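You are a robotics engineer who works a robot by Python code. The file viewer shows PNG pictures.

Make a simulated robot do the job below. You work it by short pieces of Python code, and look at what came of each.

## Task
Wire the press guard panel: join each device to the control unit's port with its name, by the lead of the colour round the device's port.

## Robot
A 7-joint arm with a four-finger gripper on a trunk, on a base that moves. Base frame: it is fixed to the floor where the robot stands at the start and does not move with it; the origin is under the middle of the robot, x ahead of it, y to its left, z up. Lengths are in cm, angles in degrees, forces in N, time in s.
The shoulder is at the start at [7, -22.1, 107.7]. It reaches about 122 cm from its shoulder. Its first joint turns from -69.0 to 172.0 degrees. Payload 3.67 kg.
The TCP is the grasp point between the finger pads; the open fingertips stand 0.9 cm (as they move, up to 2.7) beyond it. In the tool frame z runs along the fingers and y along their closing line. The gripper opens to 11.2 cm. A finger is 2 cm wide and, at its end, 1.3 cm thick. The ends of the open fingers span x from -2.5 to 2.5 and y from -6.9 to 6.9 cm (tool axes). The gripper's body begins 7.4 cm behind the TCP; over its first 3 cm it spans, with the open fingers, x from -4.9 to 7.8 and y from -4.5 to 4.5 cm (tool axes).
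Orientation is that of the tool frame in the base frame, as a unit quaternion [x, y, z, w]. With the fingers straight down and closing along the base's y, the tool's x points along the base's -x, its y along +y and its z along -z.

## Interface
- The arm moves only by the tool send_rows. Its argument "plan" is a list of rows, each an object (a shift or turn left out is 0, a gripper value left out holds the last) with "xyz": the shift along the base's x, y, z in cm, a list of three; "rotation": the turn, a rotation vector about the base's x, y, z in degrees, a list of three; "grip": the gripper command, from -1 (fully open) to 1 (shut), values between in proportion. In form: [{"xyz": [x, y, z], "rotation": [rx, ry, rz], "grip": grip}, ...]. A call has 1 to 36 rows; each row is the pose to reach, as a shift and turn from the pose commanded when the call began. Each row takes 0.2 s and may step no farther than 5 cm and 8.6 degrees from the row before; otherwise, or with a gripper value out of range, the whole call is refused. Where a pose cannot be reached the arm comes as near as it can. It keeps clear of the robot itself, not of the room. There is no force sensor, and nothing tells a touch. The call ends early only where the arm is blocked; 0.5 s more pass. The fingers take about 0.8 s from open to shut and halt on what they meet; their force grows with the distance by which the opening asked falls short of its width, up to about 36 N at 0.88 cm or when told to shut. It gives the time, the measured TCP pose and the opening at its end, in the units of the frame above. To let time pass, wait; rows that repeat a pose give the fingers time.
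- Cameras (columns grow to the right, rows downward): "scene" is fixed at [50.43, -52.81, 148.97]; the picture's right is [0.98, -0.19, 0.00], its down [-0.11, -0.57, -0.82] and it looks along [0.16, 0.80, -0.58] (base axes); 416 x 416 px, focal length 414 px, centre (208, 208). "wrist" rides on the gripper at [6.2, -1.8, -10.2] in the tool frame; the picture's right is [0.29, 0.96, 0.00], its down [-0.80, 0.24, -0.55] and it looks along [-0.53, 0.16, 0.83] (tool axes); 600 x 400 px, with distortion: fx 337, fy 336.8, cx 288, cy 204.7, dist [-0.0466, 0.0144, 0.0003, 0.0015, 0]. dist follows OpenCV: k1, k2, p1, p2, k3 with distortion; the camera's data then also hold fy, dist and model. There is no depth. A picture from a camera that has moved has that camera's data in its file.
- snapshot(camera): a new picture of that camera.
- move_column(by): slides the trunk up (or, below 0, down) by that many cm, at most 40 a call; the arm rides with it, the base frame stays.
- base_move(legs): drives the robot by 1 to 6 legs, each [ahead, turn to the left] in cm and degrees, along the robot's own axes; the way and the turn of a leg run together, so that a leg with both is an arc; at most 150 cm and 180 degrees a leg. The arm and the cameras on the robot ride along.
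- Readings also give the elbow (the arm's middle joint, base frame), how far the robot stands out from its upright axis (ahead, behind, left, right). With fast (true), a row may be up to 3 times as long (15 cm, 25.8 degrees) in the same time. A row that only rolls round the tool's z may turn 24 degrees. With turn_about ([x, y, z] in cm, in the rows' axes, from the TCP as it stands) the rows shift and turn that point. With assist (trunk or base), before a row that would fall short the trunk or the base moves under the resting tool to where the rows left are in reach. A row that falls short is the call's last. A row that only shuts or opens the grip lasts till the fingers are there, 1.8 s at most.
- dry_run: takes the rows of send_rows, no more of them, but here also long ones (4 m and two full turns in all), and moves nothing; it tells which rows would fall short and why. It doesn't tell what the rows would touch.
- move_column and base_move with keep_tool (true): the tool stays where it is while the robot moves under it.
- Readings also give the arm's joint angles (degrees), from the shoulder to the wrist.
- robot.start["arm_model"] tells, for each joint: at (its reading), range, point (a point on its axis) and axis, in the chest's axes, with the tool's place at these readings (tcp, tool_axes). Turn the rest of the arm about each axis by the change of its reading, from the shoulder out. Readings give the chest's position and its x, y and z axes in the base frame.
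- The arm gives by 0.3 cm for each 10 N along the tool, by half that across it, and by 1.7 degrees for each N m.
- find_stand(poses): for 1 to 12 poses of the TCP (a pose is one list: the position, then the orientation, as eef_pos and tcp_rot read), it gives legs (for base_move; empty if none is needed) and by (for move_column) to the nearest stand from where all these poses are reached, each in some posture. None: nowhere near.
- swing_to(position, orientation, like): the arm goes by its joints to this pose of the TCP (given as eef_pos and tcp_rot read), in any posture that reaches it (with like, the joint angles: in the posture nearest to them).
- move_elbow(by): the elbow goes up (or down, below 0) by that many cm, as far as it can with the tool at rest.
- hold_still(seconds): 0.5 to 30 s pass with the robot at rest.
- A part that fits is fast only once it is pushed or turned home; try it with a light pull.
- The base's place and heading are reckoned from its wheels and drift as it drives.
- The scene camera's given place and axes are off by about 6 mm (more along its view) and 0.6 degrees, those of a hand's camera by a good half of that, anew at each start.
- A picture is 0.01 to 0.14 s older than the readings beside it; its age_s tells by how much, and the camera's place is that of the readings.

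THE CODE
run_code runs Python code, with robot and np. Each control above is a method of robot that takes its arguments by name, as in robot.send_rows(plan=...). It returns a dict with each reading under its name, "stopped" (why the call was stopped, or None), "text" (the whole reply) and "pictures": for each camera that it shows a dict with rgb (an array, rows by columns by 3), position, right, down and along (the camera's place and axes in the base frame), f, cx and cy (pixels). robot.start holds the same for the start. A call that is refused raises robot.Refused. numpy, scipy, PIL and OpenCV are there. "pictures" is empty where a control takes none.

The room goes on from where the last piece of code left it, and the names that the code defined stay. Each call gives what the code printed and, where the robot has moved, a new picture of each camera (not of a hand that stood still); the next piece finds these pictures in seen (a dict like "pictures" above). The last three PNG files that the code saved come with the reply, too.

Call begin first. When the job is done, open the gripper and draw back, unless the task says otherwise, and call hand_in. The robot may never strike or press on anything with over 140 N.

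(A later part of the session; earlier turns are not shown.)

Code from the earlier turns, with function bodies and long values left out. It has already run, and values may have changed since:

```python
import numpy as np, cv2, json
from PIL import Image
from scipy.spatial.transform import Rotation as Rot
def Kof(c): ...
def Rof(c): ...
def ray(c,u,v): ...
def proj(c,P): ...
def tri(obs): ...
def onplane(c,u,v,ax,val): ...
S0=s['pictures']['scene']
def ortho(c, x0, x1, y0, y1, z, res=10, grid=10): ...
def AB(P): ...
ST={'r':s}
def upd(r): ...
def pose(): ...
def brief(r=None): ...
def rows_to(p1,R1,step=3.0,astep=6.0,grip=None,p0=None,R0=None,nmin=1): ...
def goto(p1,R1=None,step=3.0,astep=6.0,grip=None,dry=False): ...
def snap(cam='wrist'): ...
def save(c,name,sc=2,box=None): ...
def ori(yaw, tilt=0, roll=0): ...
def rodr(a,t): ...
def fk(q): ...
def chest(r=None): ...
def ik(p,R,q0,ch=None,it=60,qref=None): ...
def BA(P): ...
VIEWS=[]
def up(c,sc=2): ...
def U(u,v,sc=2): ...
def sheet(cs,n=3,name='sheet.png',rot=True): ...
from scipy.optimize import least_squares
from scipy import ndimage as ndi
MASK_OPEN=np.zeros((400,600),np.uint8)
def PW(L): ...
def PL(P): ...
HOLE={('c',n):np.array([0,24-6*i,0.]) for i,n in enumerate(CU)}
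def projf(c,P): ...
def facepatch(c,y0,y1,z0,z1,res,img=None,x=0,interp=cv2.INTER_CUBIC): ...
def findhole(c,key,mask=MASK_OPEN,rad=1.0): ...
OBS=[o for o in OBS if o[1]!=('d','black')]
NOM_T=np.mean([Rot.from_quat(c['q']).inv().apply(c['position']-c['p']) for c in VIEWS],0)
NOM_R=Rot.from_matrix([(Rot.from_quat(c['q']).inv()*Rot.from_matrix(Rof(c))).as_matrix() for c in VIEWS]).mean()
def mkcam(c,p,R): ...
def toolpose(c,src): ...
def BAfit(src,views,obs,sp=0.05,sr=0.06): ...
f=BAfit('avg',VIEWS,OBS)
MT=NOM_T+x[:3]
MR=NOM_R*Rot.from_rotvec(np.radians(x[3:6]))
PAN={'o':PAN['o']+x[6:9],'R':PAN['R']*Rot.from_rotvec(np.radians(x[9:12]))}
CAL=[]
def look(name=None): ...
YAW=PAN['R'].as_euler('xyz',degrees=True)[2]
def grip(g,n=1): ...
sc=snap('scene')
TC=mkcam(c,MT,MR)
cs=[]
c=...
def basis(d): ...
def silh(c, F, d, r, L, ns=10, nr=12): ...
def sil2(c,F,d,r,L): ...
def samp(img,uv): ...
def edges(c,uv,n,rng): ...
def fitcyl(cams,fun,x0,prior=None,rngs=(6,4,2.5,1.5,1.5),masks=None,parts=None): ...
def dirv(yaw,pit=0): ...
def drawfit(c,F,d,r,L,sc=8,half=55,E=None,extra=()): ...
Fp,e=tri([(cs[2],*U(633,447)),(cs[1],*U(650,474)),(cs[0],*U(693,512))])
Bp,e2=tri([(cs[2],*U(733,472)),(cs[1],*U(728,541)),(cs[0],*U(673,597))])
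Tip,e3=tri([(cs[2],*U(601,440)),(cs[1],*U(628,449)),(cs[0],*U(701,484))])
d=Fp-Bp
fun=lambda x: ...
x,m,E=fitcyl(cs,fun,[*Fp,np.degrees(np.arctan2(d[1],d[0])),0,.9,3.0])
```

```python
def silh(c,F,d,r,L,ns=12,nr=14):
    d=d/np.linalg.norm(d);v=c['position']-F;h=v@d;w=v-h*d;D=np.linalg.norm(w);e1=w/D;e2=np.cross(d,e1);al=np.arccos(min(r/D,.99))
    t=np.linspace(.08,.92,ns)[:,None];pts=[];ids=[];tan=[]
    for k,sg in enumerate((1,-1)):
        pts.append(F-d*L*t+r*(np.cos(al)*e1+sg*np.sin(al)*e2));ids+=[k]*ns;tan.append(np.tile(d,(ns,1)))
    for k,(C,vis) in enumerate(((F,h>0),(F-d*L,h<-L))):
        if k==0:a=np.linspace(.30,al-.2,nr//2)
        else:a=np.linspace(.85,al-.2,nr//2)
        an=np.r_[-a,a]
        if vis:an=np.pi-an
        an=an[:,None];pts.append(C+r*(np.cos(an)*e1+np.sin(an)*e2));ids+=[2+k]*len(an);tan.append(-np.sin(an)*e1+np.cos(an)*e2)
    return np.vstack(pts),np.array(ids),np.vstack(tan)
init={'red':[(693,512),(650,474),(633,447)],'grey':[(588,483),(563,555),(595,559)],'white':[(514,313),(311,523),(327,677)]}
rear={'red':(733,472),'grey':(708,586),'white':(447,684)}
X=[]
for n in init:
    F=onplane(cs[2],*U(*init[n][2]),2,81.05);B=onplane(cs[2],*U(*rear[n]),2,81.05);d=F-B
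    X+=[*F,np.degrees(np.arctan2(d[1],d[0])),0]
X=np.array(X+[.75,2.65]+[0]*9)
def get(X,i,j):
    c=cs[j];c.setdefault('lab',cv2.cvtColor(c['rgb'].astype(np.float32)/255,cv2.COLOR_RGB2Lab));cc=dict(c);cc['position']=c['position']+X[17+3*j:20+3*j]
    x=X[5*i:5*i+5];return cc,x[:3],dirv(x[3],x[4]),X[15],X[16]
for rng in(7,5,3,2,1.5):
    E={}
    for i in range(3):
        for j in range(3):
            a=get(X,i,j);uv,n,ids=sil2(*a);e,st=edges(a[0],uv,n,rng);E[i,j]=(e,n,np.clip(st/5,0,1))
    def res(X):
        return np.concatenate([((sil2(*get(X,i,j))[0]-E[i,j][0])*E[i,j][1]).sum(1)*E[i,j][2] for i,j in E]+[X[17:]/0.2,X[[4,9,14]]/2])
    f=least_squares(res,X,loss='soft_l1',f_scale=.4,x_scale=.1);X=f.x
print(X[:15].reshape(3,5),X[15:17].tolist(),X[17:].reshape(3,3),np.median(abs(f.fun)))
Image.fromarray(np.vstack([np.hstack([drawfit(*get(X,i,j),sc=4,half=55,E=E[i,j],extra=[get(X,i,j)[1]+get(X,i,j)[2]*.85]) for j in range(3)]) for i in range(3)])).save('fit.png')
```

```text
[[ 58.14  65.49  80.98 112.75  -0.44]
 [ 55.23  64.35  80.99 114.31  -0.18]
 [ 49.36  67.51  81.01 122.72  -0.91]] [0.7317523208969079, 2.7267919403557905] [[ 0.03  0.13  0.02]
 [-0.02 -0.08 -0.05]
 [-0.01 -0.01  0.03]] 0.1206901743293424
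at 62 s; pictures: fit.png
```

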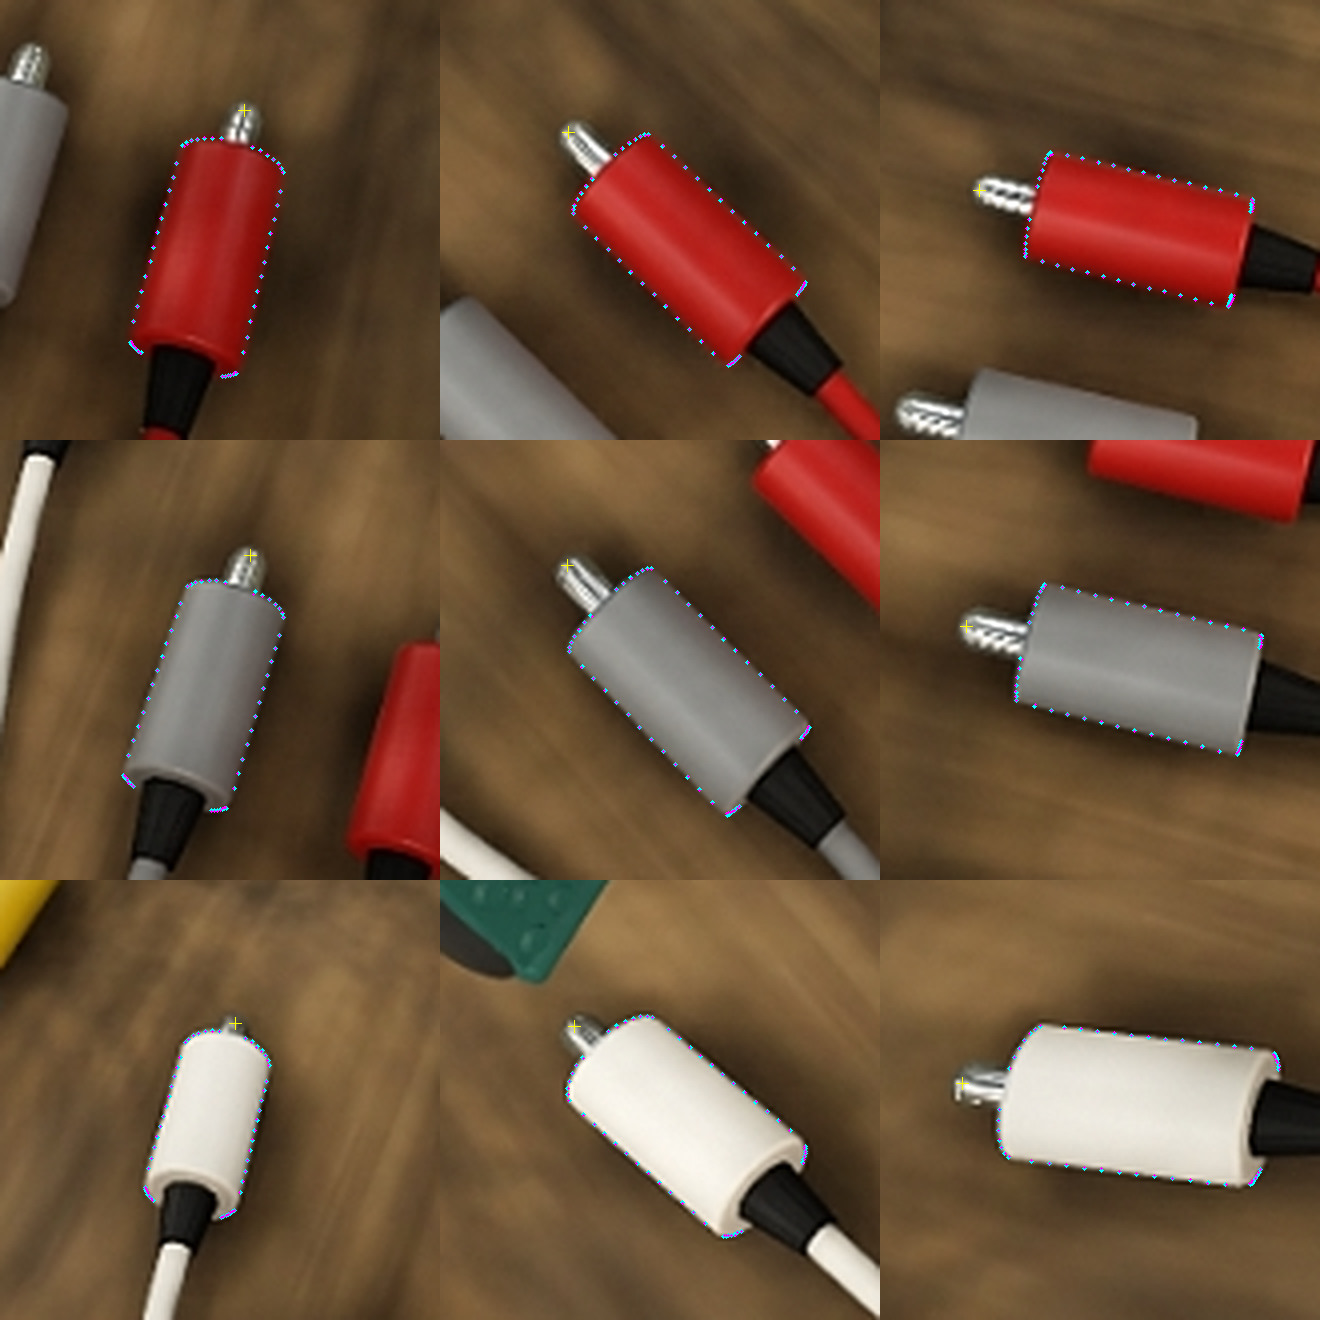

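```python
PR_,PLEN,PIN,ZT=0.732,2.727,0.88,80.27
goto(PW((-30,10,20)),ori(YAW,0),grip=0.72)
Rs=Rof(S0);Rt=Rot.from_matrix(np.array([-Rs[:,0],Rs[:,2],Rs[:,1]]).T)
Pt=S0['position']+Rs[:,2]*42+Rs[:,1]*11-Rs[:,0]*4
print(Pt,ik(Pt,Rt,ST['r']['joint angles']));print(goto(Pt,Rt,dry=True)['text'])
```

```text
[ 51.92 -24.67 115.7 ] (array([149.87, -11.4 , -60.18, 125.73,  -3.86, -36.19, -13.77]), np.float64(2.590484385313298e-14), array([ 29.98,  20.71, 159.16]))
every row is in reach
at 65 s; pictures: scene, wrist
```

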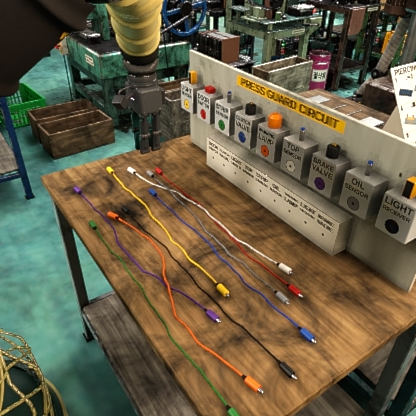

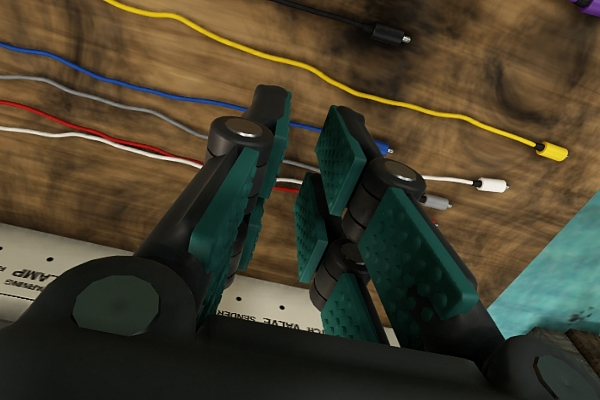

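```python
Pt=S0['position']+Rs[:,2]*47+Rs[:,1]*11-Rs[:,0]*4
r=goto(Pt,Rt);brief()
sc=snap('scene');p,R=pose()
res=30;xs=np.arange(12,-10,-1/res);zs=np.arange(-26,5,1/res);Z,X_=np.meshgrid(zs,xs,indexing='ij')
P=R.apply(np.stack([X_,np.full_like(X_,-1.5),Z],-1).reshape(-1,3))+p
uv=projf(sc,P).reshape(*Z.shape,2).astype(np.float32);im=cv2.remap(sc['rgb'],uv[...,0],uv[...,1],cv2.INTER_CUBIC)
im=(255*(im/255.)**.65).astype(np.uint8)
for gx in range(-9,12):
    for gz in range(-25,5):cv2.circle(im,(int((12-gx)*res),int((gz+26)*res)),2 if gx%5==0 and gz%5==0 else 0,(0,255,255),-1)
Image.fromarray(im).save('side.png')
```

```text
t 71.7 pos [ 52.6  -20.81 112.8 ] AB [ 40.08 -39.92 112.8 ] q [0.093, 0.949, -0.298, -0.031] w 1.53 J [156.7, -6.8, -48.4, 127.1, -21.2, -38.2, 7.8] elb [27.18, 15.46, 162.39] stop None
at 72 s; pictures: scene, wrist, side.png
```

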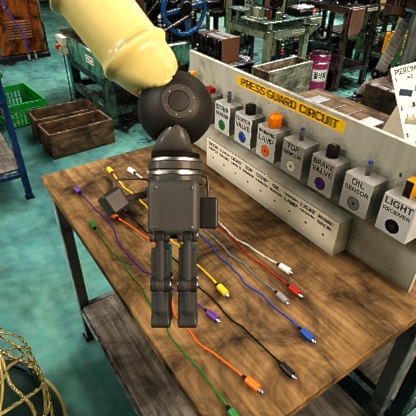

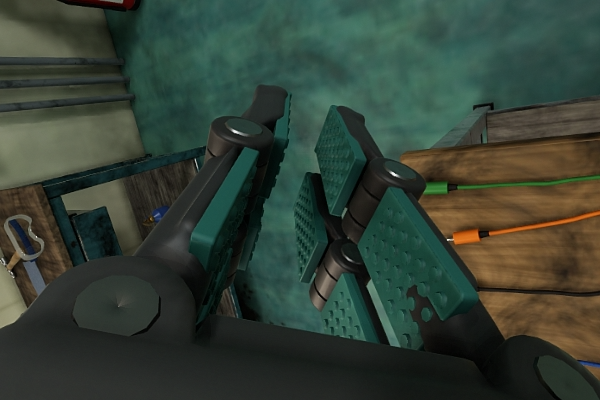

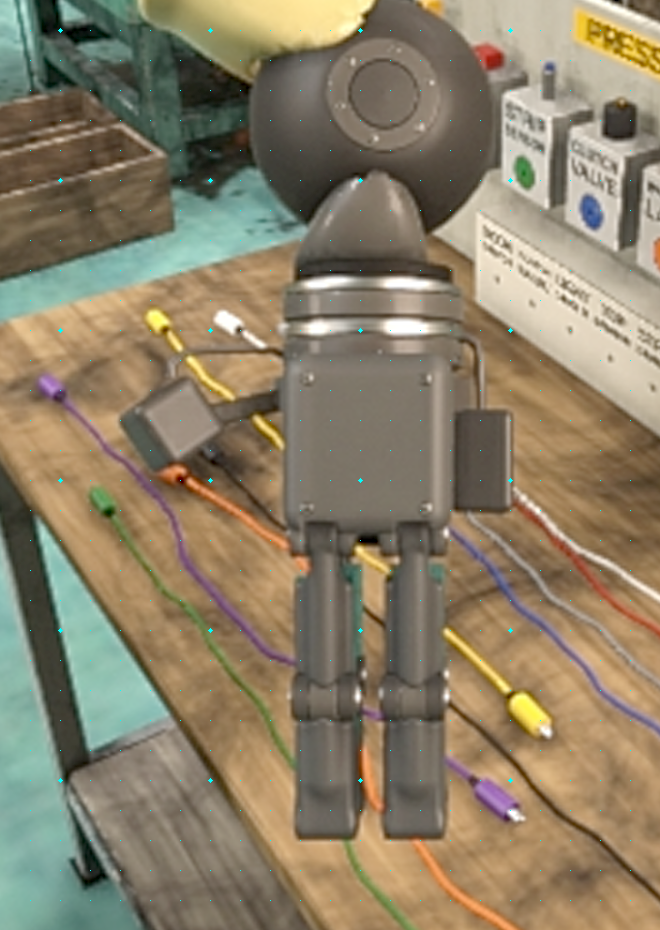

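```python
Rt2=Rt*Rot.from_euler('z',-90,degrees=True)
print(Rt2.apply([-1,0,0])@Rs[:,2])
if Rt2.apply([-1,0,0])@Rs[:,2]>0:Rt2=Rt*Rot.from_euler('z',90,degrees=True)
Pt=S0['position']+Rs[:,2]*47+Rs[:,1]*11
r=goto(Pt,Rt2);brief()
sc=snap('scene');p,R=pose()
res=30;xs=np.arange(10,-10,-1/res);zs=np.arange(-26,5,1/res);Z,X_=np.meshgrid(zs,xs,indexing='ij')
P=R.apply(np.stack([np.full_like(X_,-4.5),-X_,Z],-1).reshape(-1,3))+p
uv=projf(sc,P).reshape(*Z.shape,2).astype(np.float32);im=cv2.remap(sc['rgb'],uv[...,0],uv[...,1],cv2.INTER_CUBIC)
im=(255*(im/255.)**.65).astype(np.uint8)
for gx in range(-9,10):
    for gz in range(-25,5):cv2.circle(im,(int((10-gx)*res),int((gz+26)*res)),2 if gx%5==0 and gz%5==0 else 0,(0,255,255),-1)
Image.fromarray(im).save('side.png')
```

```text
1.0000000000000002
t 76.1 pos [ 56.55 -21.59 112.97] AB [ 43.4  -42.2  112.97] q [0.737, 0.602, -0.238, 0.191] w 1.53 J [137.5, -15.7, -63.8, 121.8, 15.2, -39.5, 64.9] elb [35.76, 27.49, 152.0] stop None
at 76 s; pictures: scene, wrist, side.png
```

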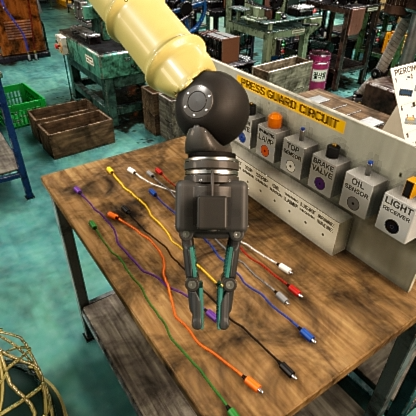

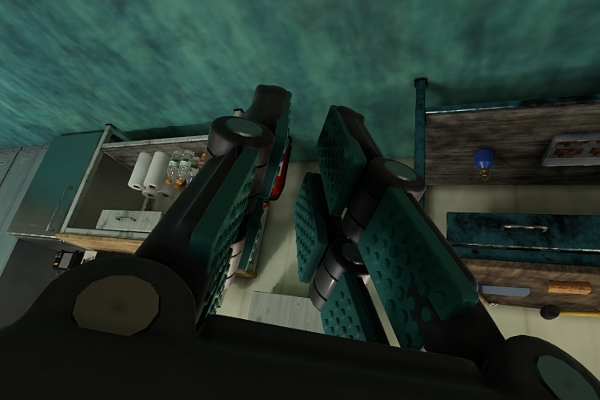

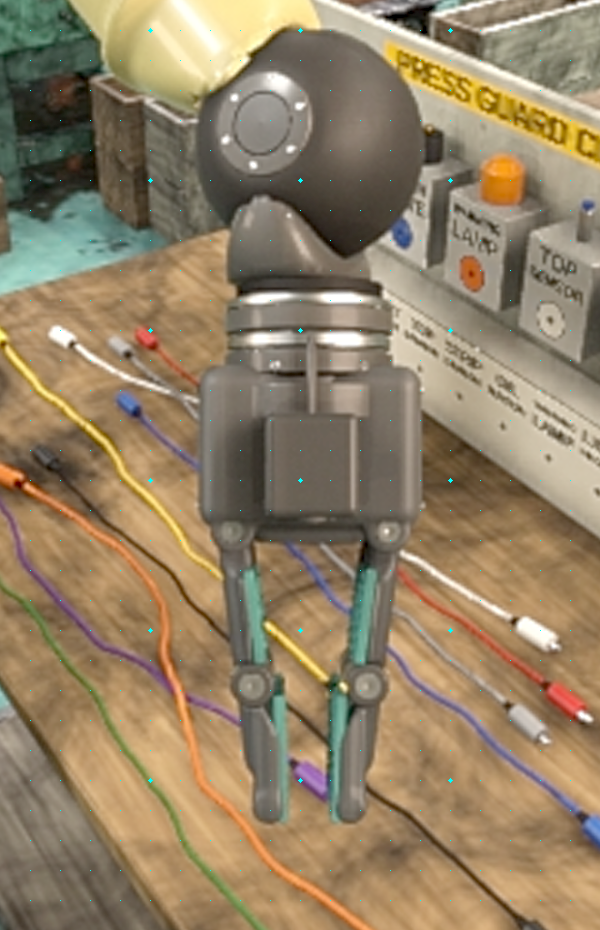

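```python
def swing(P,R,q0):
    q,e,el=ik(P,R,q0);print('target',q,round(e,3),PL(el))
    try:
        r=upd(robot.swing_to(position=[float(x) for x in P],orientation=[float(x) for x in R.as_quat()],like=[float(x) for x in q]));brief()
    except robot.Refused as ex: print('REFUSED',ex)
def brief(r=None):
    r=r or ST['r'];p=np.array(r['eef_pos'])
    print('t',r['t'],'PL',PL(p),'w',r['grip_width'],'J',np.round(r['joint angles']).astype(int).tolist(),'elb',PL(r['elbow']).round(),'stop',r['stopped'])
swing(PW((-36,-10,26)),ori(YAW,0),[124,45,50,110,-75,-65,60])
```

```text
target [135.32  60.91  58.81 123.94 -67.64 -86.92  58.42] 0.0 [-64.03 -49.14  49.31]
t 82.8 PL [-35.92 -10.07  25.98] w 1.53 J [139, 60, 54, 124, -67, -85, 58] elb [-65. -49.  51.] stop None
at 83 s; pictures: scene, wrist
```

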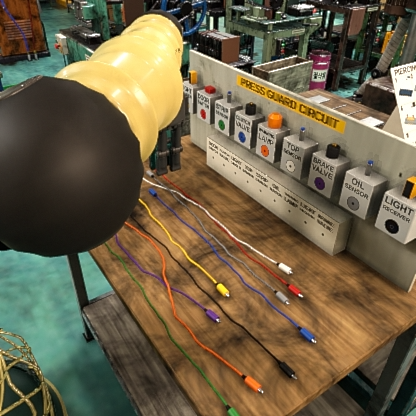

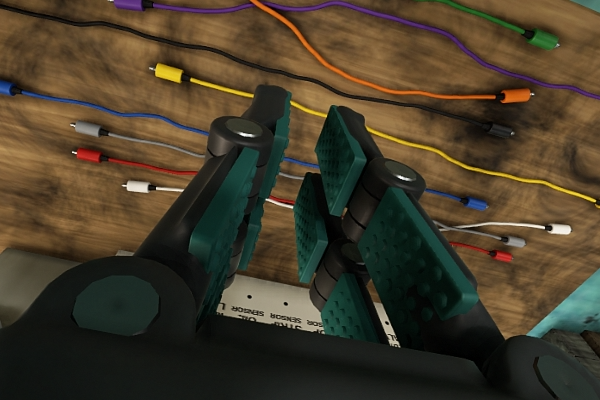

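```python
FR=25;FY0,FY1,FZ0,FZ1=-46,46,-5,21
def mosaic(views,masks):
    ys=FY1-np.arange(int((FY1-FY0)*FR)+1)/FR;zs=FZ1-np.arange(int((FZ1-FZ0)*FR)+1)/FR
    Z,Y=np.meshgrid(zs,ys,indexing='ij');P=PW(np.stack([0*Y,Y,Z],-1).reshape(-1,3)).reshape(*Y.shape,3);nrm=PAN['R'].apply([1,0,0])
    acc=np.zeros(Y.shape+(3,));ws=np.zeros(Y.shape)
    for c,m in zip(views,masks):
        uv=projf(c,P).astype(np.float32);im=cv2.remap(c['rgb'],uv[...,0],uv[...,1],cv2.INTER_CUBIC).astype(float)
        dm=np.clip(ndi.distance_transform_edt(np.pad(m,1))[1:-1,1:-1]/15,0,1).astype(np.float32)
        w=cv2.remap(dm,uv[...,0],uv[...,1],cv2.INTER_LINEAR)**2
        V=P-c['position'];D=np.linalg.norm(V,axis=2);w=w*((V@nrm)/D/(D/25)**2)**3
        acc+=im*w[...,None];ws+=w
    return (acc/np.maximum(ws,1e-12)[...,None]).clip(0,255).astype(np.uint8),ws
FACE,FW=mosaic(CAL,[MASK_OPEN]*len(CAL));Image.fromarray(FACE).save('face.png')
def tmap(views,z=80.6,res=12,x0=-52,x1=3,y0=-53,y1=55,masks=None):
    xs=np.arange(x1,x0,-1/res);ys=np.arange(y1,y0,-1/res);X,Y=np.meshgrid(xs,ys,indexing='ij')
    P=PW(np.stack([X,Y,0*X],-1).reshape(-1,3)).reshape(*X.shape,3);P[...,2]=z
    out=np.zeros(X.shape+(3,),np.uint8);best=np.zeros(X.shape)
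    for i,c in enumerate(views):
        m=masks[i] if masks else (MASK_OPEN if c['rgb'].shape[1]==600 else np.ones(c['rgb'].shape[:2],np.uint8))
        uv=projf(c,P).astype(np.float32);V=P-c['position'];D=np.linalg.norm(V,axis=2)
        w=cv2.remap(m,uv[...,0],uv[...,1],cv2.INTER_NEAREST)*(-V[...,2]/D**3)
        im=cv2.remap(c['rgb'],uv[...,0],uv[...,1],cv2.INTER_CUBIC);k=w>best;out[k]=im[k];best[k]=w[k]
    for gx in np.arange(np.ceil(x0/5)*5,x1,5):
        r=int((x1-gx)*res);cv2.putText(out,'%g'%gx,(2,r+4),0,.45,(255,255,255),1)
        for gy in np.arange(np.ceil(y0/5)*5,y1,5):cv2.drawMarker(out,(int((y1-gy)*res),r),(0,255,255),0,5,1)
    for gy in np.arange(np.ceil(y0/5)*5,y1,5):cv2.putText(out,'%g'%gy,(int((y1-gy)*res)-10,12),0,.45,(255,255,255),1)
    return out
def survey(ys=(-32,0,30),x=-26,z=26,name='map.png'):
    vs=[]
    for y in ys:
        r=goto(PW((x,y,z)),ori(YAW-15,-12),grip=-1,step=4.5,astep=8)
        if r['grip_width']<11:grip(-1)
        vs.append(look())
    brief();Image.fromarray(tmap(vs,res=15)).save(name);return vs
vs=survey()
```

```text
t 88.7 PL [-26.1   30.06  25.96] w 11.15 J [123, 13, 64, 90, -44, -78, 79] elb [-43. -13.  58.] stop None
at 89 s; pictures: scene, wrist, map.png
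```

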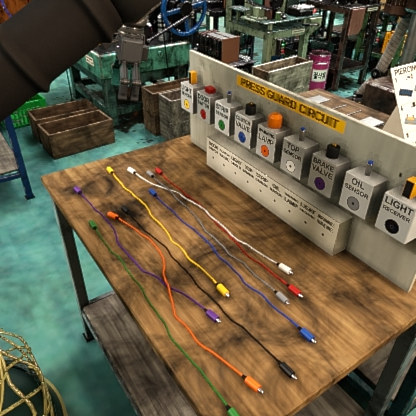

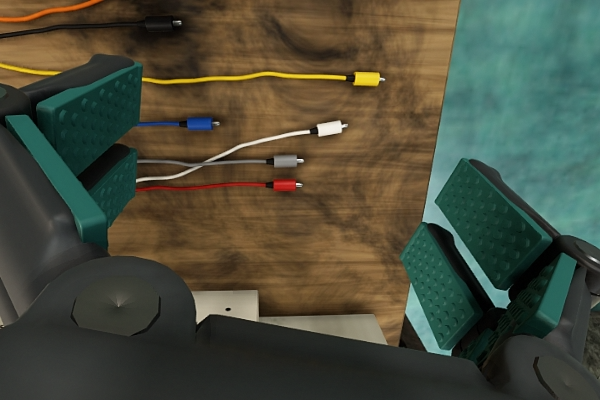

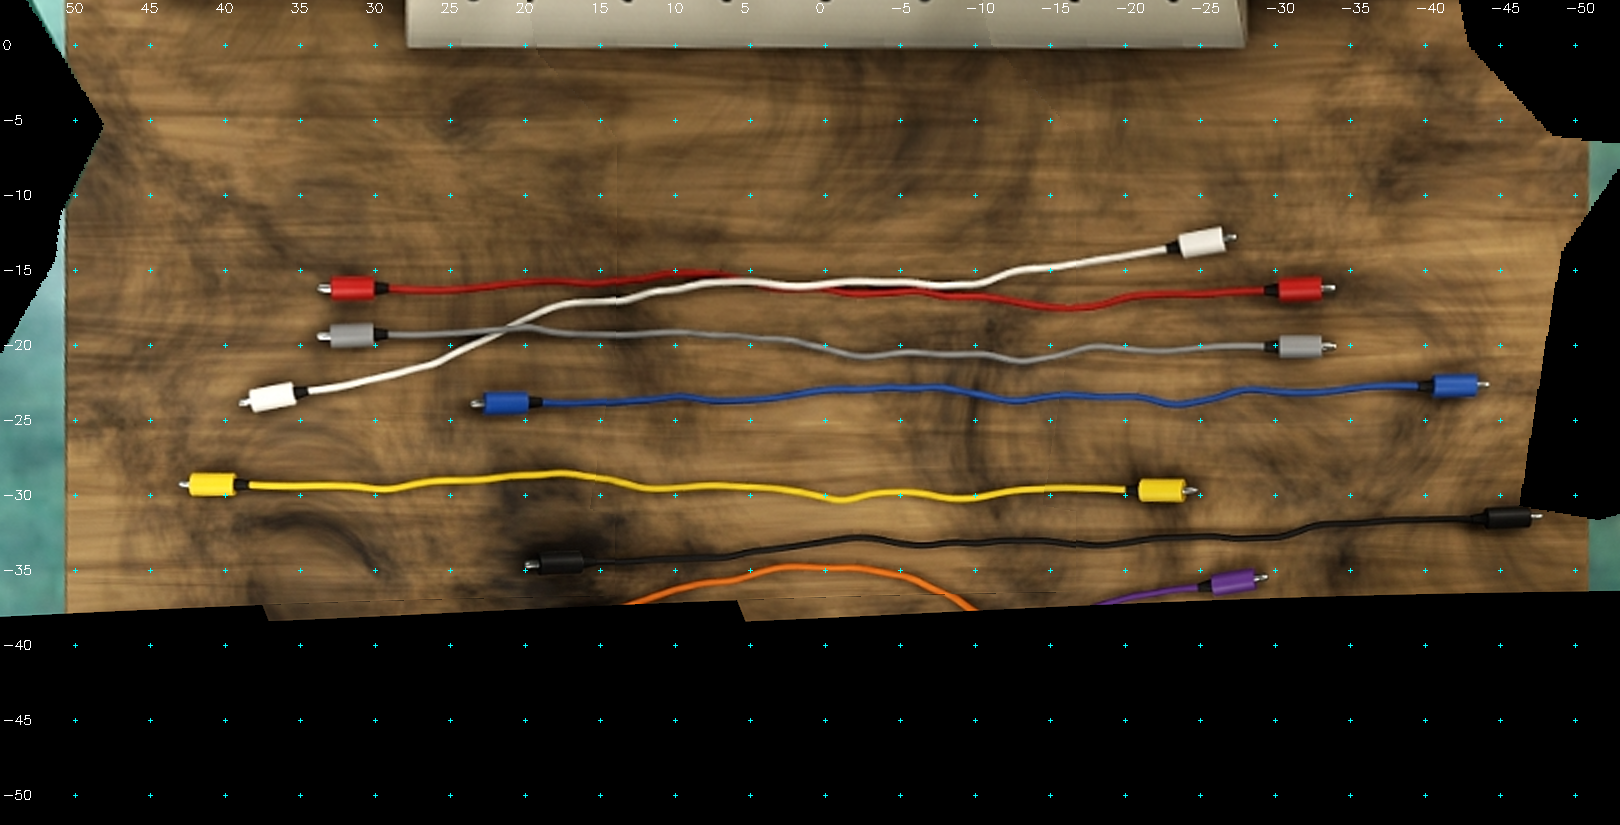

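View /workdir/runs/start0/face.png

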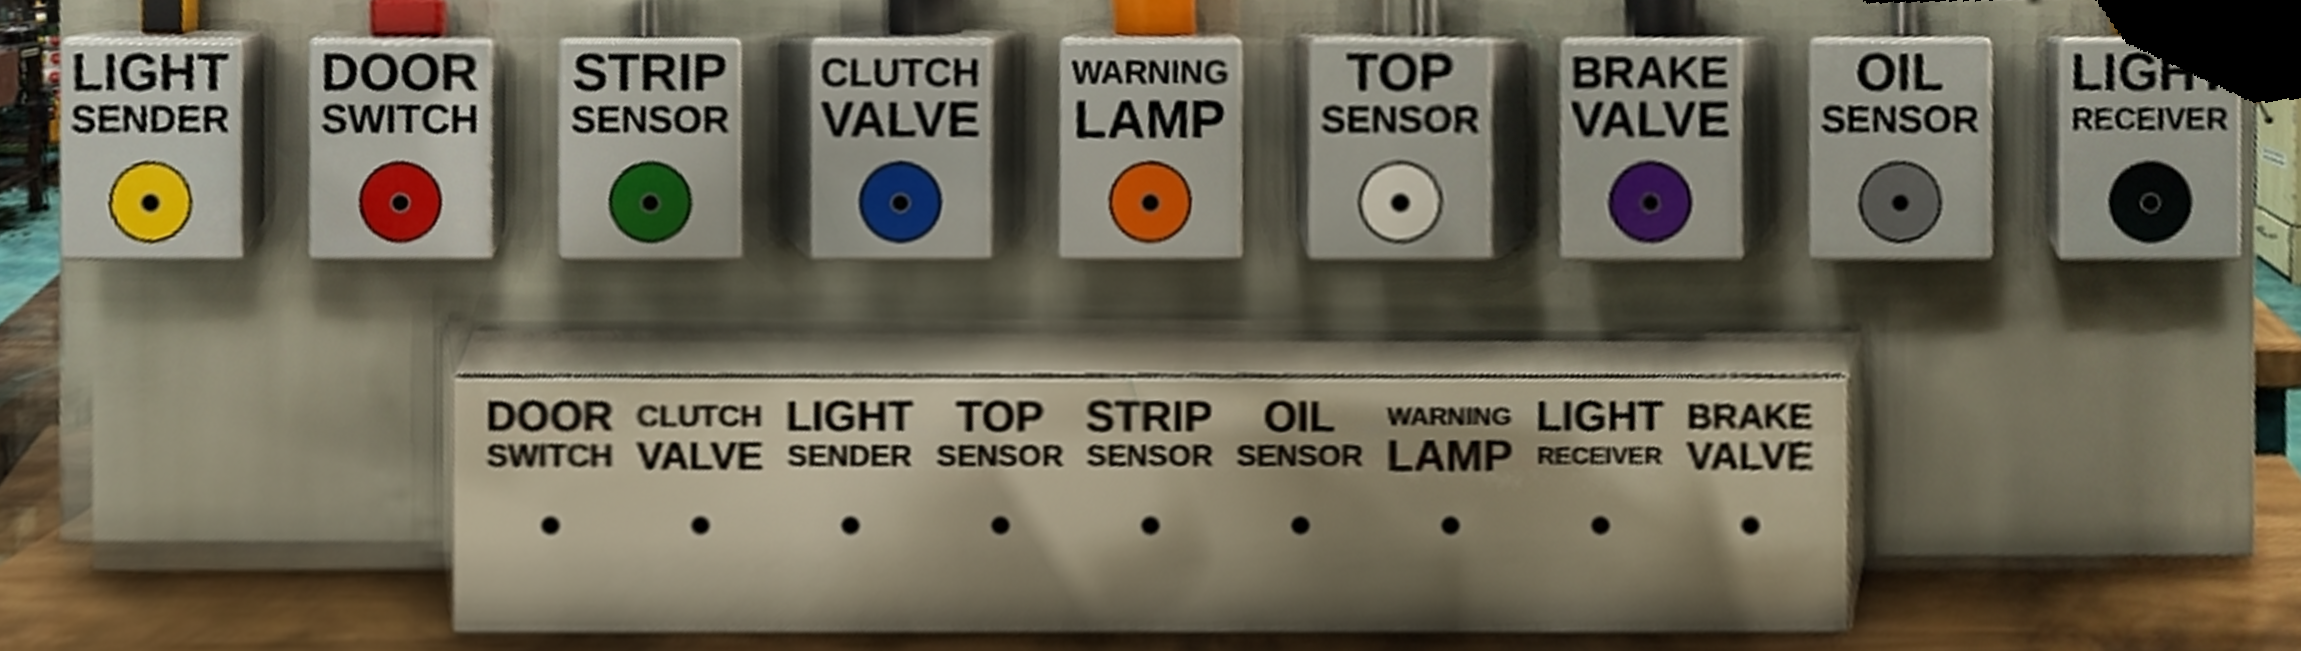

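```python
ZP=ZT+PR_
def lab(c):
    if 'lab' not in c:c['lab']=cv2.cvtColor(c['rgb'].astype(np.float32)/255,cv2.COLOR_RGB2Lab)
    return c['lab']
def coarse(c,F0,yaw0,span=1.0,aspan=14):
    L=lab(c);best=(-1e9,)
    for da in np.arange(-aspan,aspan+.1,aspan/3):
        d=dirv(yaw0+da);uv0,n,ids=sil2(c,F0,d,PR_,PLEN);u0=projf(c,F0)
        g=np.arange(-span,span+.01,.1);DX,DY=np.meshgrid(g,g);D=np.stack([DX.ravel(),DY.ravel(),0*DX.ravel()],1)
        P,_,_=silh(c,F0,d,PR_,PLEN);uv=projf(c,P[None]+D[:,None])
        a=samp(L,uv-n*2.5);b=samp(L,uv+n*2.5);med=np.median(a,axis=1,keepdims=True);W=np.array([.6,1,1])
        sc=(np.minimum(np.linalg.norm((b-med)*W,axis=2),25)-np.minimum(np.linalg.norm((a-med)*W,axis=2),25)).mean(1)
        i=sc.argmax()
        if sc[i]>best[0]:best=(sc[i],F0+D[i],yaw0+da)
    return best
def measure(c,F0,yaw0,span=1.0,aspan=14,name='fit.png',zsd=0.03):
    sc,F,yw=coarse(c,np.array([F0[0],F0[1],ZP]),yaw0,span,aspan)
    fun=lambda x:(x[:3],dirv(x[3],x[4]),PR_,PLEN)
    x,m,E=fitcyl([c],fun,[*F,yw,0],prior=lambda x:np.array([(x[2]-ZP)/zsd*.3,x[4]/2*.3]),rngs=(3,2,1.5,1.5))
    print('plug',PL(x[:3]),'z',round(x[2],2),'yaw',round(x[3]-YAW,1),'pitch',round(x[4],1),'res',round(m,2),'score',round(sc,1))
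    if name:Image.fromarray(drawfit(c,*fun(x),sc=5,half=70,E=E[0],extra=[x[:3]+dirv(x[3],x[4])*PIN])).save(name)
    return x[:3],x[3]
def PT(x,y,z=None):
    P=PW((x,y,0));P[2]=ZP if z is None else z;return P
def grasp_pose(F,yaw,th,xf,clear=0.05,side=0):
    R=ori(yaw,th);t=np.radians(th)
    h=clear+2.5*abs(np.sin(t))+2.68*np.cos(t);dz=ZT+h-ZP
    zf=(dz+xf*np.sin(t))/np.cos(t)
    p=np.array([F[0],F[1],ZP])-R.apply([-xf,side,zf]);return p,R,zf
def gw(w): return 1-2*w/11.25
def hover(x,y,yaw,th=3.5,h=5.5,**k):
    F=PT(x,y);p,R,zf=grasp_pose(F,YAW+yaw,th,3.0)
    pc,_=pose();tgt=p+[0,0,h]
    if np.linalg.norm(pc[:2]-tgt[:2])>6:
        r=goto([tgt[0],tgt[1],max(tgt[2]+6,min(pc[2],tgt[2]+14))],R,step=4.5,astep=8,grip=-0.2)
    r=goto(tgt,R,grip=-0.2);brief();c=look();up(c).save('w.png')
    return measure(c,F,YAW+yaw,**k)
F,yw=hover(-19.3,32.9,92)
```

```text
t 93.6 PL [-19.15  29.57   3.85] w 6.76 J [102, 15, 69, 90, -77, -70, -20] elb [-36. -15.  39.] stop None
plug [-19.58  32.97  -3.68] z 80.89 yaw 92.2 pitch -1.5 res 0.1 score 12.1
at 94 s; pictures: scene, wrist, w.png, fit.png
```

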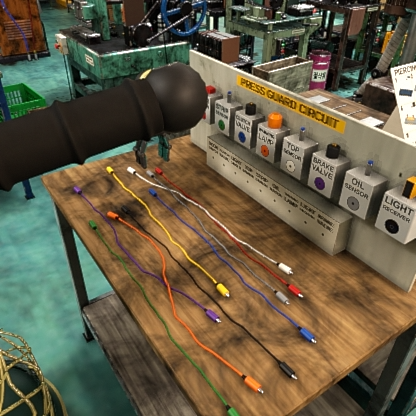

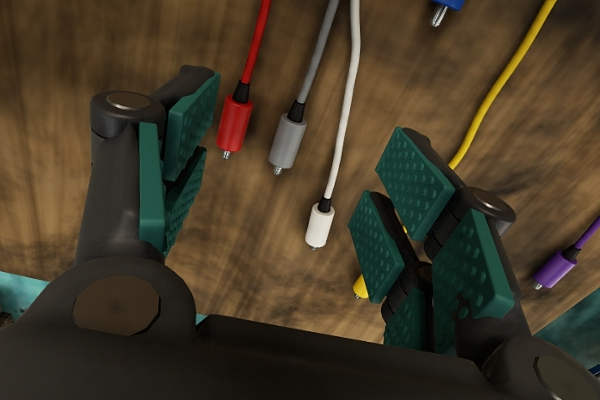

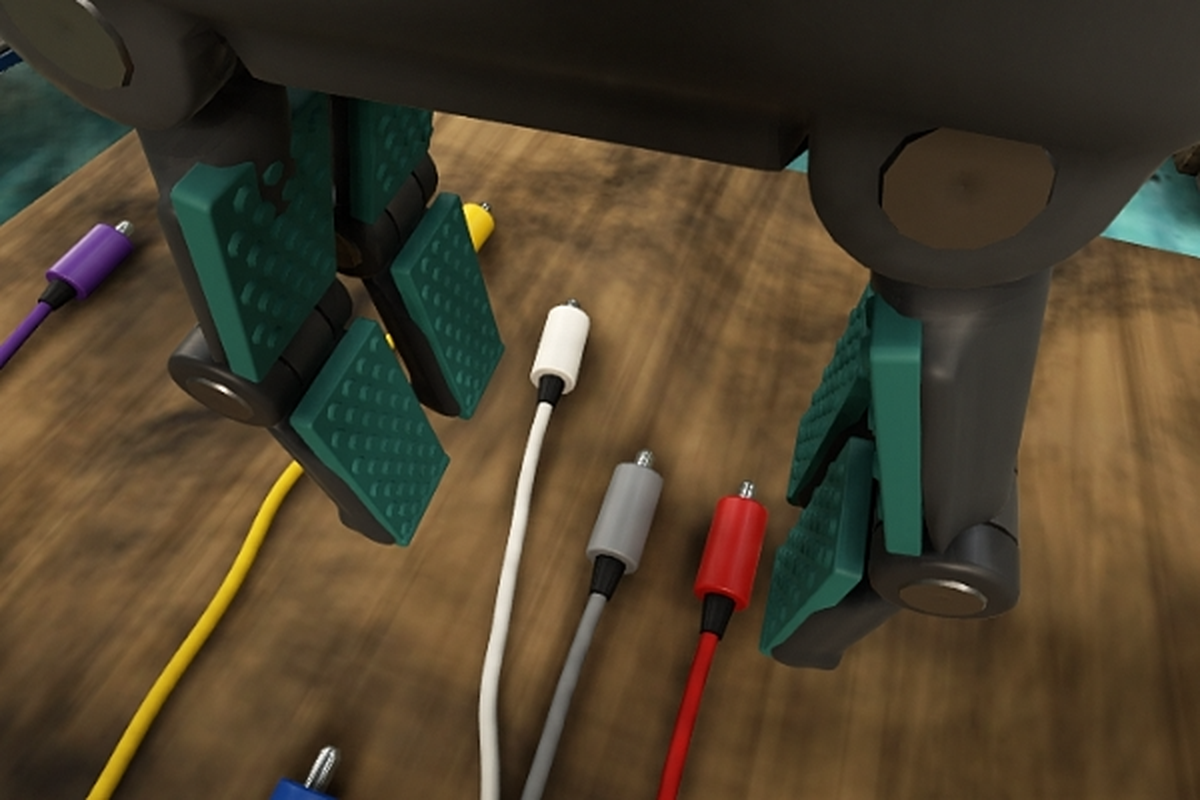

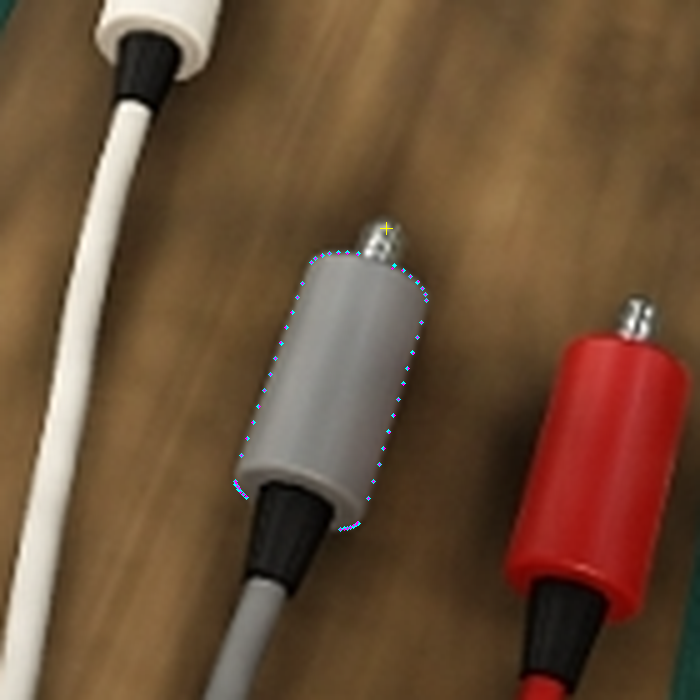

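```python
def measure(c,F0,yaw0,span=1.0,aspan=14,name='fit.png'):
    F,yw,sc=np.array([F0[0],F0[1],ZP]),yaw0,0
    if span:sc,F,yw=coarse(c,F,yaw0,span,aspan)
    fun=lambda x:(np.array([x[0],x[1],ZP]),dirv(x[2]),PR_,PLEN)
    x,m,E=fitcyl([c],fun,[F[0],F[1],yw],rngs=(3,2,1.5,1.5));F=fun(x)[0]
    print('plug',PL(F)[:2],'yaw',round(x[2]-YAW,1),'res',round(m,2),'score',round(sc,1))
    if name:Image.fromarray(drawfit(c,*fun(x),sc=5,half=70,E=E[0],extra=[F+dirv(x[2])*PIN])).save(name)
    return F,x[2]
def rel(dp=(0,0,0),dR=None,n=1,grip=None,hold=0,**k):
    rv=np.zeros(3) if dR is None else np.degrees(dR.as_rotvec());rows=[]
    for i in range(1,n+1):
        row={'xyz':[float(x) for x in np.array(dp)*i/n],'rotation':[float(x) for x in rv*i/n]}
        if grip is not None:row['grip']=float(grip)
        rows.append(row)
    rows+=[rows[-1]]*hold
    r=upd(robot.send_rows(plan=rows,**k))
    if r['stopped']:print('STOPPED',r['stopped'])
    return r
def toward(c,p,R,step=1.0,astep=4,**k):
    dp=p-c['tp'];dR=R*c['tR'].inv()
    n=max(1,int(np.ceil(max(np.linalg.norm(dp)/step,np.degrees(dR.magnitude())/astep))))
    return rel(dp,dR,n,**k)
def err(c,p,R): return PAN['R'].inv().apply(c['tp']-p),np.degrees(PAN['R'].inv().apply((c['tR']*R.inv()).as_rotvec()))
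F,yw=measure(VIEWS[-1],F,yw)
TH_,XF=3.5,4.05
p,R,zf=grasp_pose(F,yw,TH_,XF,clear=0.1,side=-0.2)
toward(VIEWS[-1],p+[0,0,1.8],R,grip=gw(2.3),hold=3);c=look();brief();print(err(c,p,R))
F,yw=measure(c,F,yw,span=.3,aspan=3);up(c).save('w.png')
```

```text
plug [-19.57  32.94] yaw 92.0 res 0.13 score 12.4
t 95.0 PL [-19.48  28.93   0.64] w 2.22 J [100, 16, 68, 91, -79, -67, -19] elb [-36. -15.  38.] stop None
(array([0.21, 0.13, 1.97]), array([-0.02, -0.21,  0.28]))
plug [-19.43  32.89] yaw 92.2 res 0.21 score 8.7
at 95 s; pictures: scene, wrist, fit.png, w.png
```

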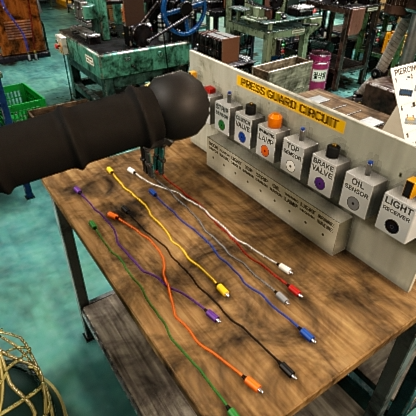

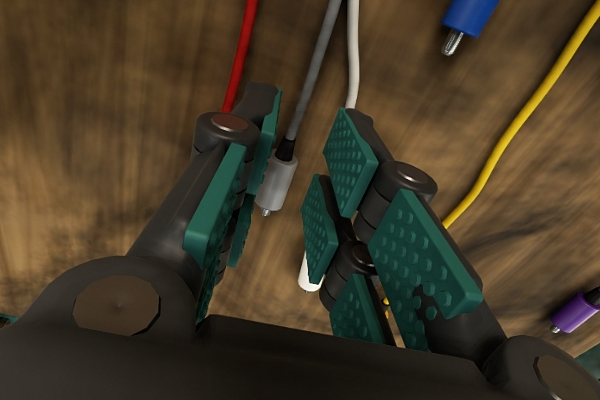

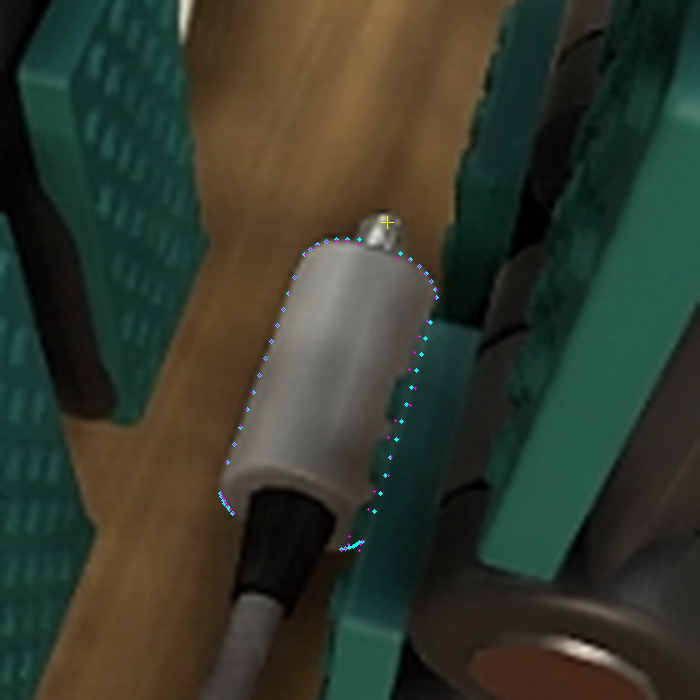

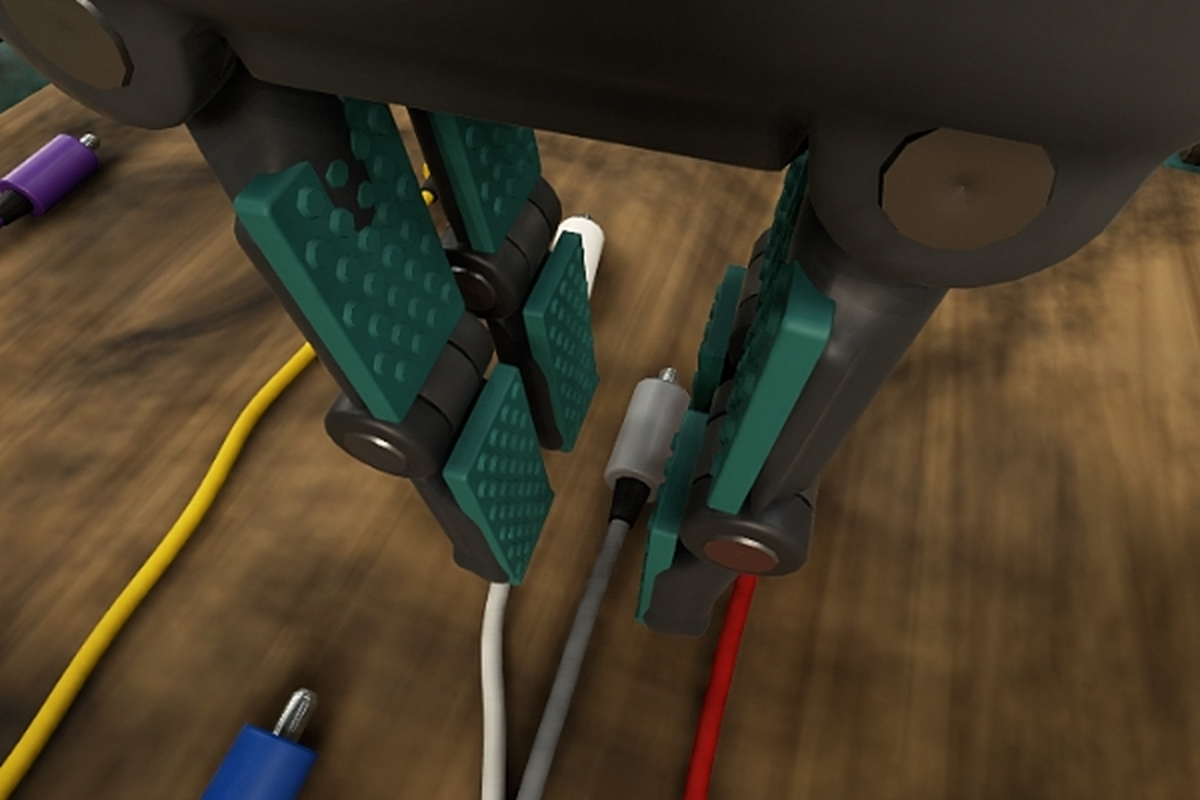

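```python
p,R,zf=grasp_pose(F,yw,TH_,XF,clear=0.15,side=0.0)
toward(c,p+[0,0,1.6],R,grip=gw(2.0),hold=2)
rel((0,0,-1.6),n=3,hold=1);c=look();brief();print(err(c,p,R))
F2,yw2=measure(c,F,yw,span=.3,aspan=3);up(c).save('w.png')
print('in tool',c['tR'].inv().apply(F2-c['tp']),zf)
```

```text
t 97.4 PL [-19.39  28.84  -1.41] w 2.0 J [99, 16, 67, 90, -80, -66, -19] elb [-35. -15.  37.] stop None
(array([-0.13,  0.13, -0.03]), array([ 0.33,  0.22, -0.29]))
plug [-19.5   32.88] yaw 91.9 res 0.42 score 6.7
in tool [-3.9  -0.05  2.48] 2.4975275861189767
at 97 s; pictures: scene, wrist, fit.png, w.png
```

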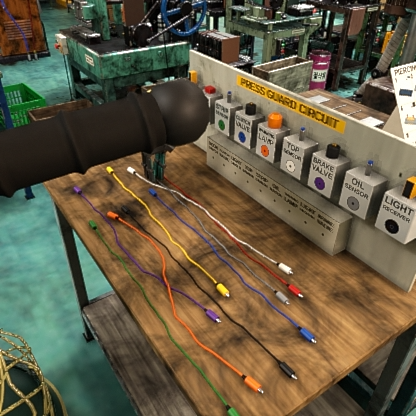

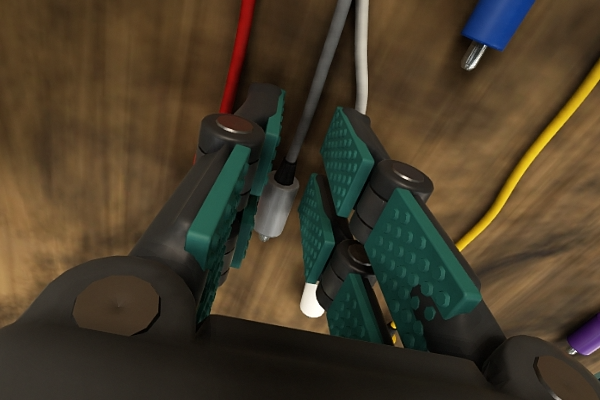

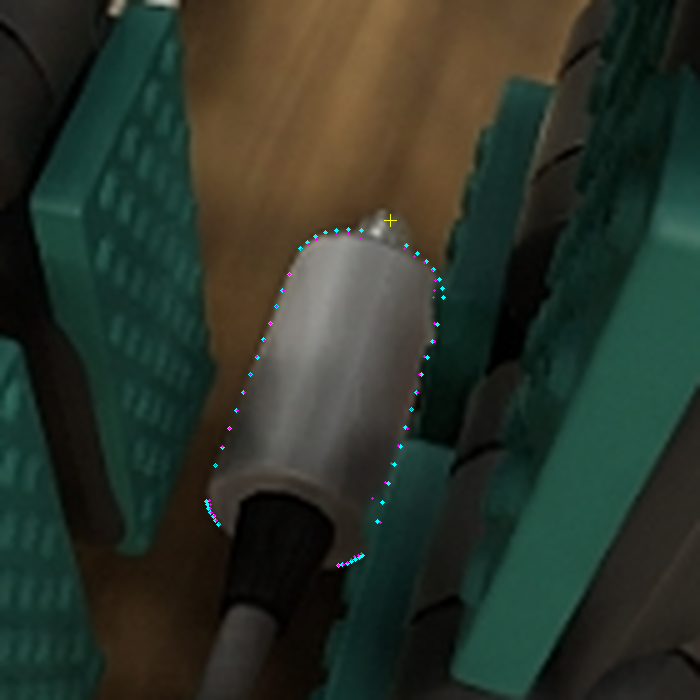

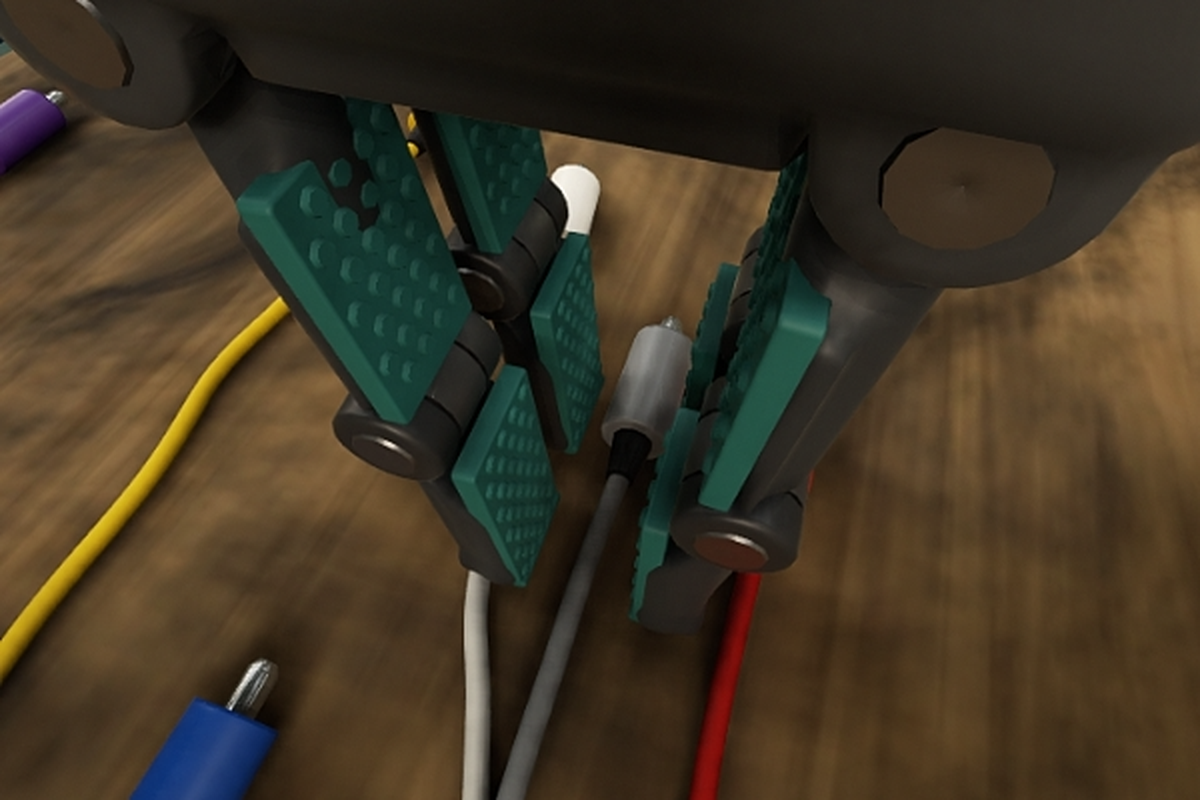

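```python
def tableshift(c0,c1,mask):
    # camera shift from the wood texture (rotation held)
    g0=cv2.cvtColor(c0['rgb'],cv2.COLOR_RGB2GRAY);g1=cv2.cvtColor(c1['rgb'],cv2.COLOR_RGB2GRAY)
    p0=cv2.goodFeaturesToTrack(g0,300,0.001,10,mask=mask);p1,st,e=cv2.calcOpticalFlowPyrLK(g0,g1,p0,None,winSize=(25,25))
    k=st[:,0]==1;P=np.array([onplane(c0,*u,2,ZT) for u in p0[k,0]]);u1=p1[k,0];R0=Rot.from_matrix(Rof(c0))
    f=least_squares(lambda x:(projf(mkcam(c0,c0['position']+x[:3],Rot.from_rotvec(np.radians(x[3:]))*R0),P)-u1).ravel(),np.zeros(6),loss='cauchy',f_scale=.3)
    dR=Rot.from_rotvec(np.radians(f.x[3:]));tip=c0['tp']+c0['tR'].apply([2.5,0,2.68])
    return (c0['position']+f.x[:3]+dR.apply(tip-c0['position'])-tip).round(3).tolist(),f.x[3:]
MASK_CL=np.zeros((400,600),np.uint8)
cv2.fillPoly(MASK_CL,[np.array([(0,0),(600,0),(600,300),(520,310),(450,170),(350,85),(290,65),(190,95),(110,235),(0,270)])],1)
c0=c
for i in range(3):
    rel((0,0,-0.15),hold=1);c=look();print(c['tp'][2].round(2),tableshift(c0,c,MASK_CL))
```

```text
83.21 ([0.003, -0.026, -0.016], array([-0.12, -0.  , -0.03]))
83.18 ([-0.006, -0.024, -0.017], array([ 0.05, -0.1 , -0.  ]))
83.14 ([-0.013, -0.017, -0.052], array([-0.18, -0.01,  0.03]))
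at 99 s; pictures: scene, wrist
```

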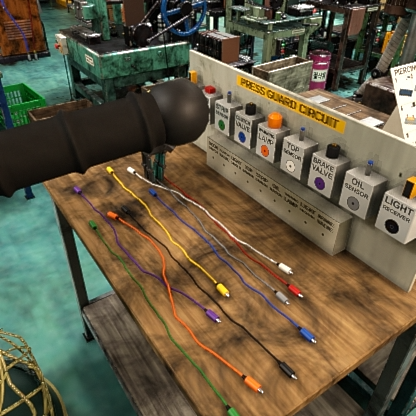

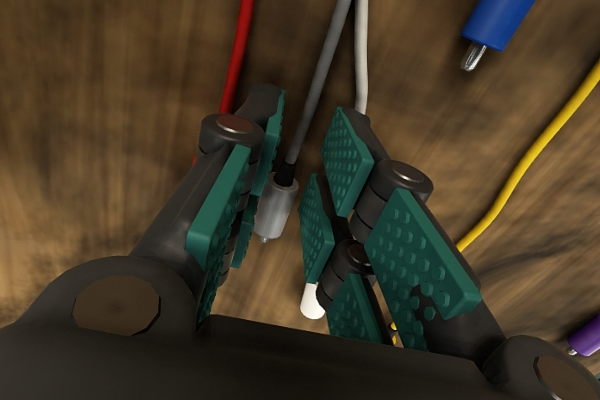

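```python
im=np.array(Image.fromarray(c['rgb']).crop((220,60,400,260)).rotate(180).resize((900,1000),Image.LANCZOS));Image.fromarray((255*(im/255.)**.6).astype(np.uint8)).save('z.png')
for i in range(5):
    rel((0,0,0.15),hold=1);c=look();print(c['tp'][2].round(2),tableshift(c0,c,MASK_CL))
fun=lambda x:(x[:3],dirv(x[3]),PR_,PLEN)
x,m,E=fitcyl([c0],fun,[*F2,yw2],rngs=(2,1.5,1.5));print(x,m,ZP)
```

```text
83.17 ([-0.004, -0.01, -0.008], array([-0.13, -0.13,  0.06]))
83.2 ([0.013, -0.019, 0.005], array([-0.25,  0.  , -0.02]))
83.26 ([0.041, -0.043, 0.098], array([ 0.11, -0.24, -0.  ]))
83.3 ([0.073, -0.079, 0.134], array([-0.14,  0.05, -0.07]))
83.65 ([-0.064, -0.053, 0.392], array([ 0.07, -0.24,  0.05]))
[ 55.18  64.3   80.8  114.24] 0.18890315933786705 81.002
at 102 s; pictures: scene, wrist, z.png
```

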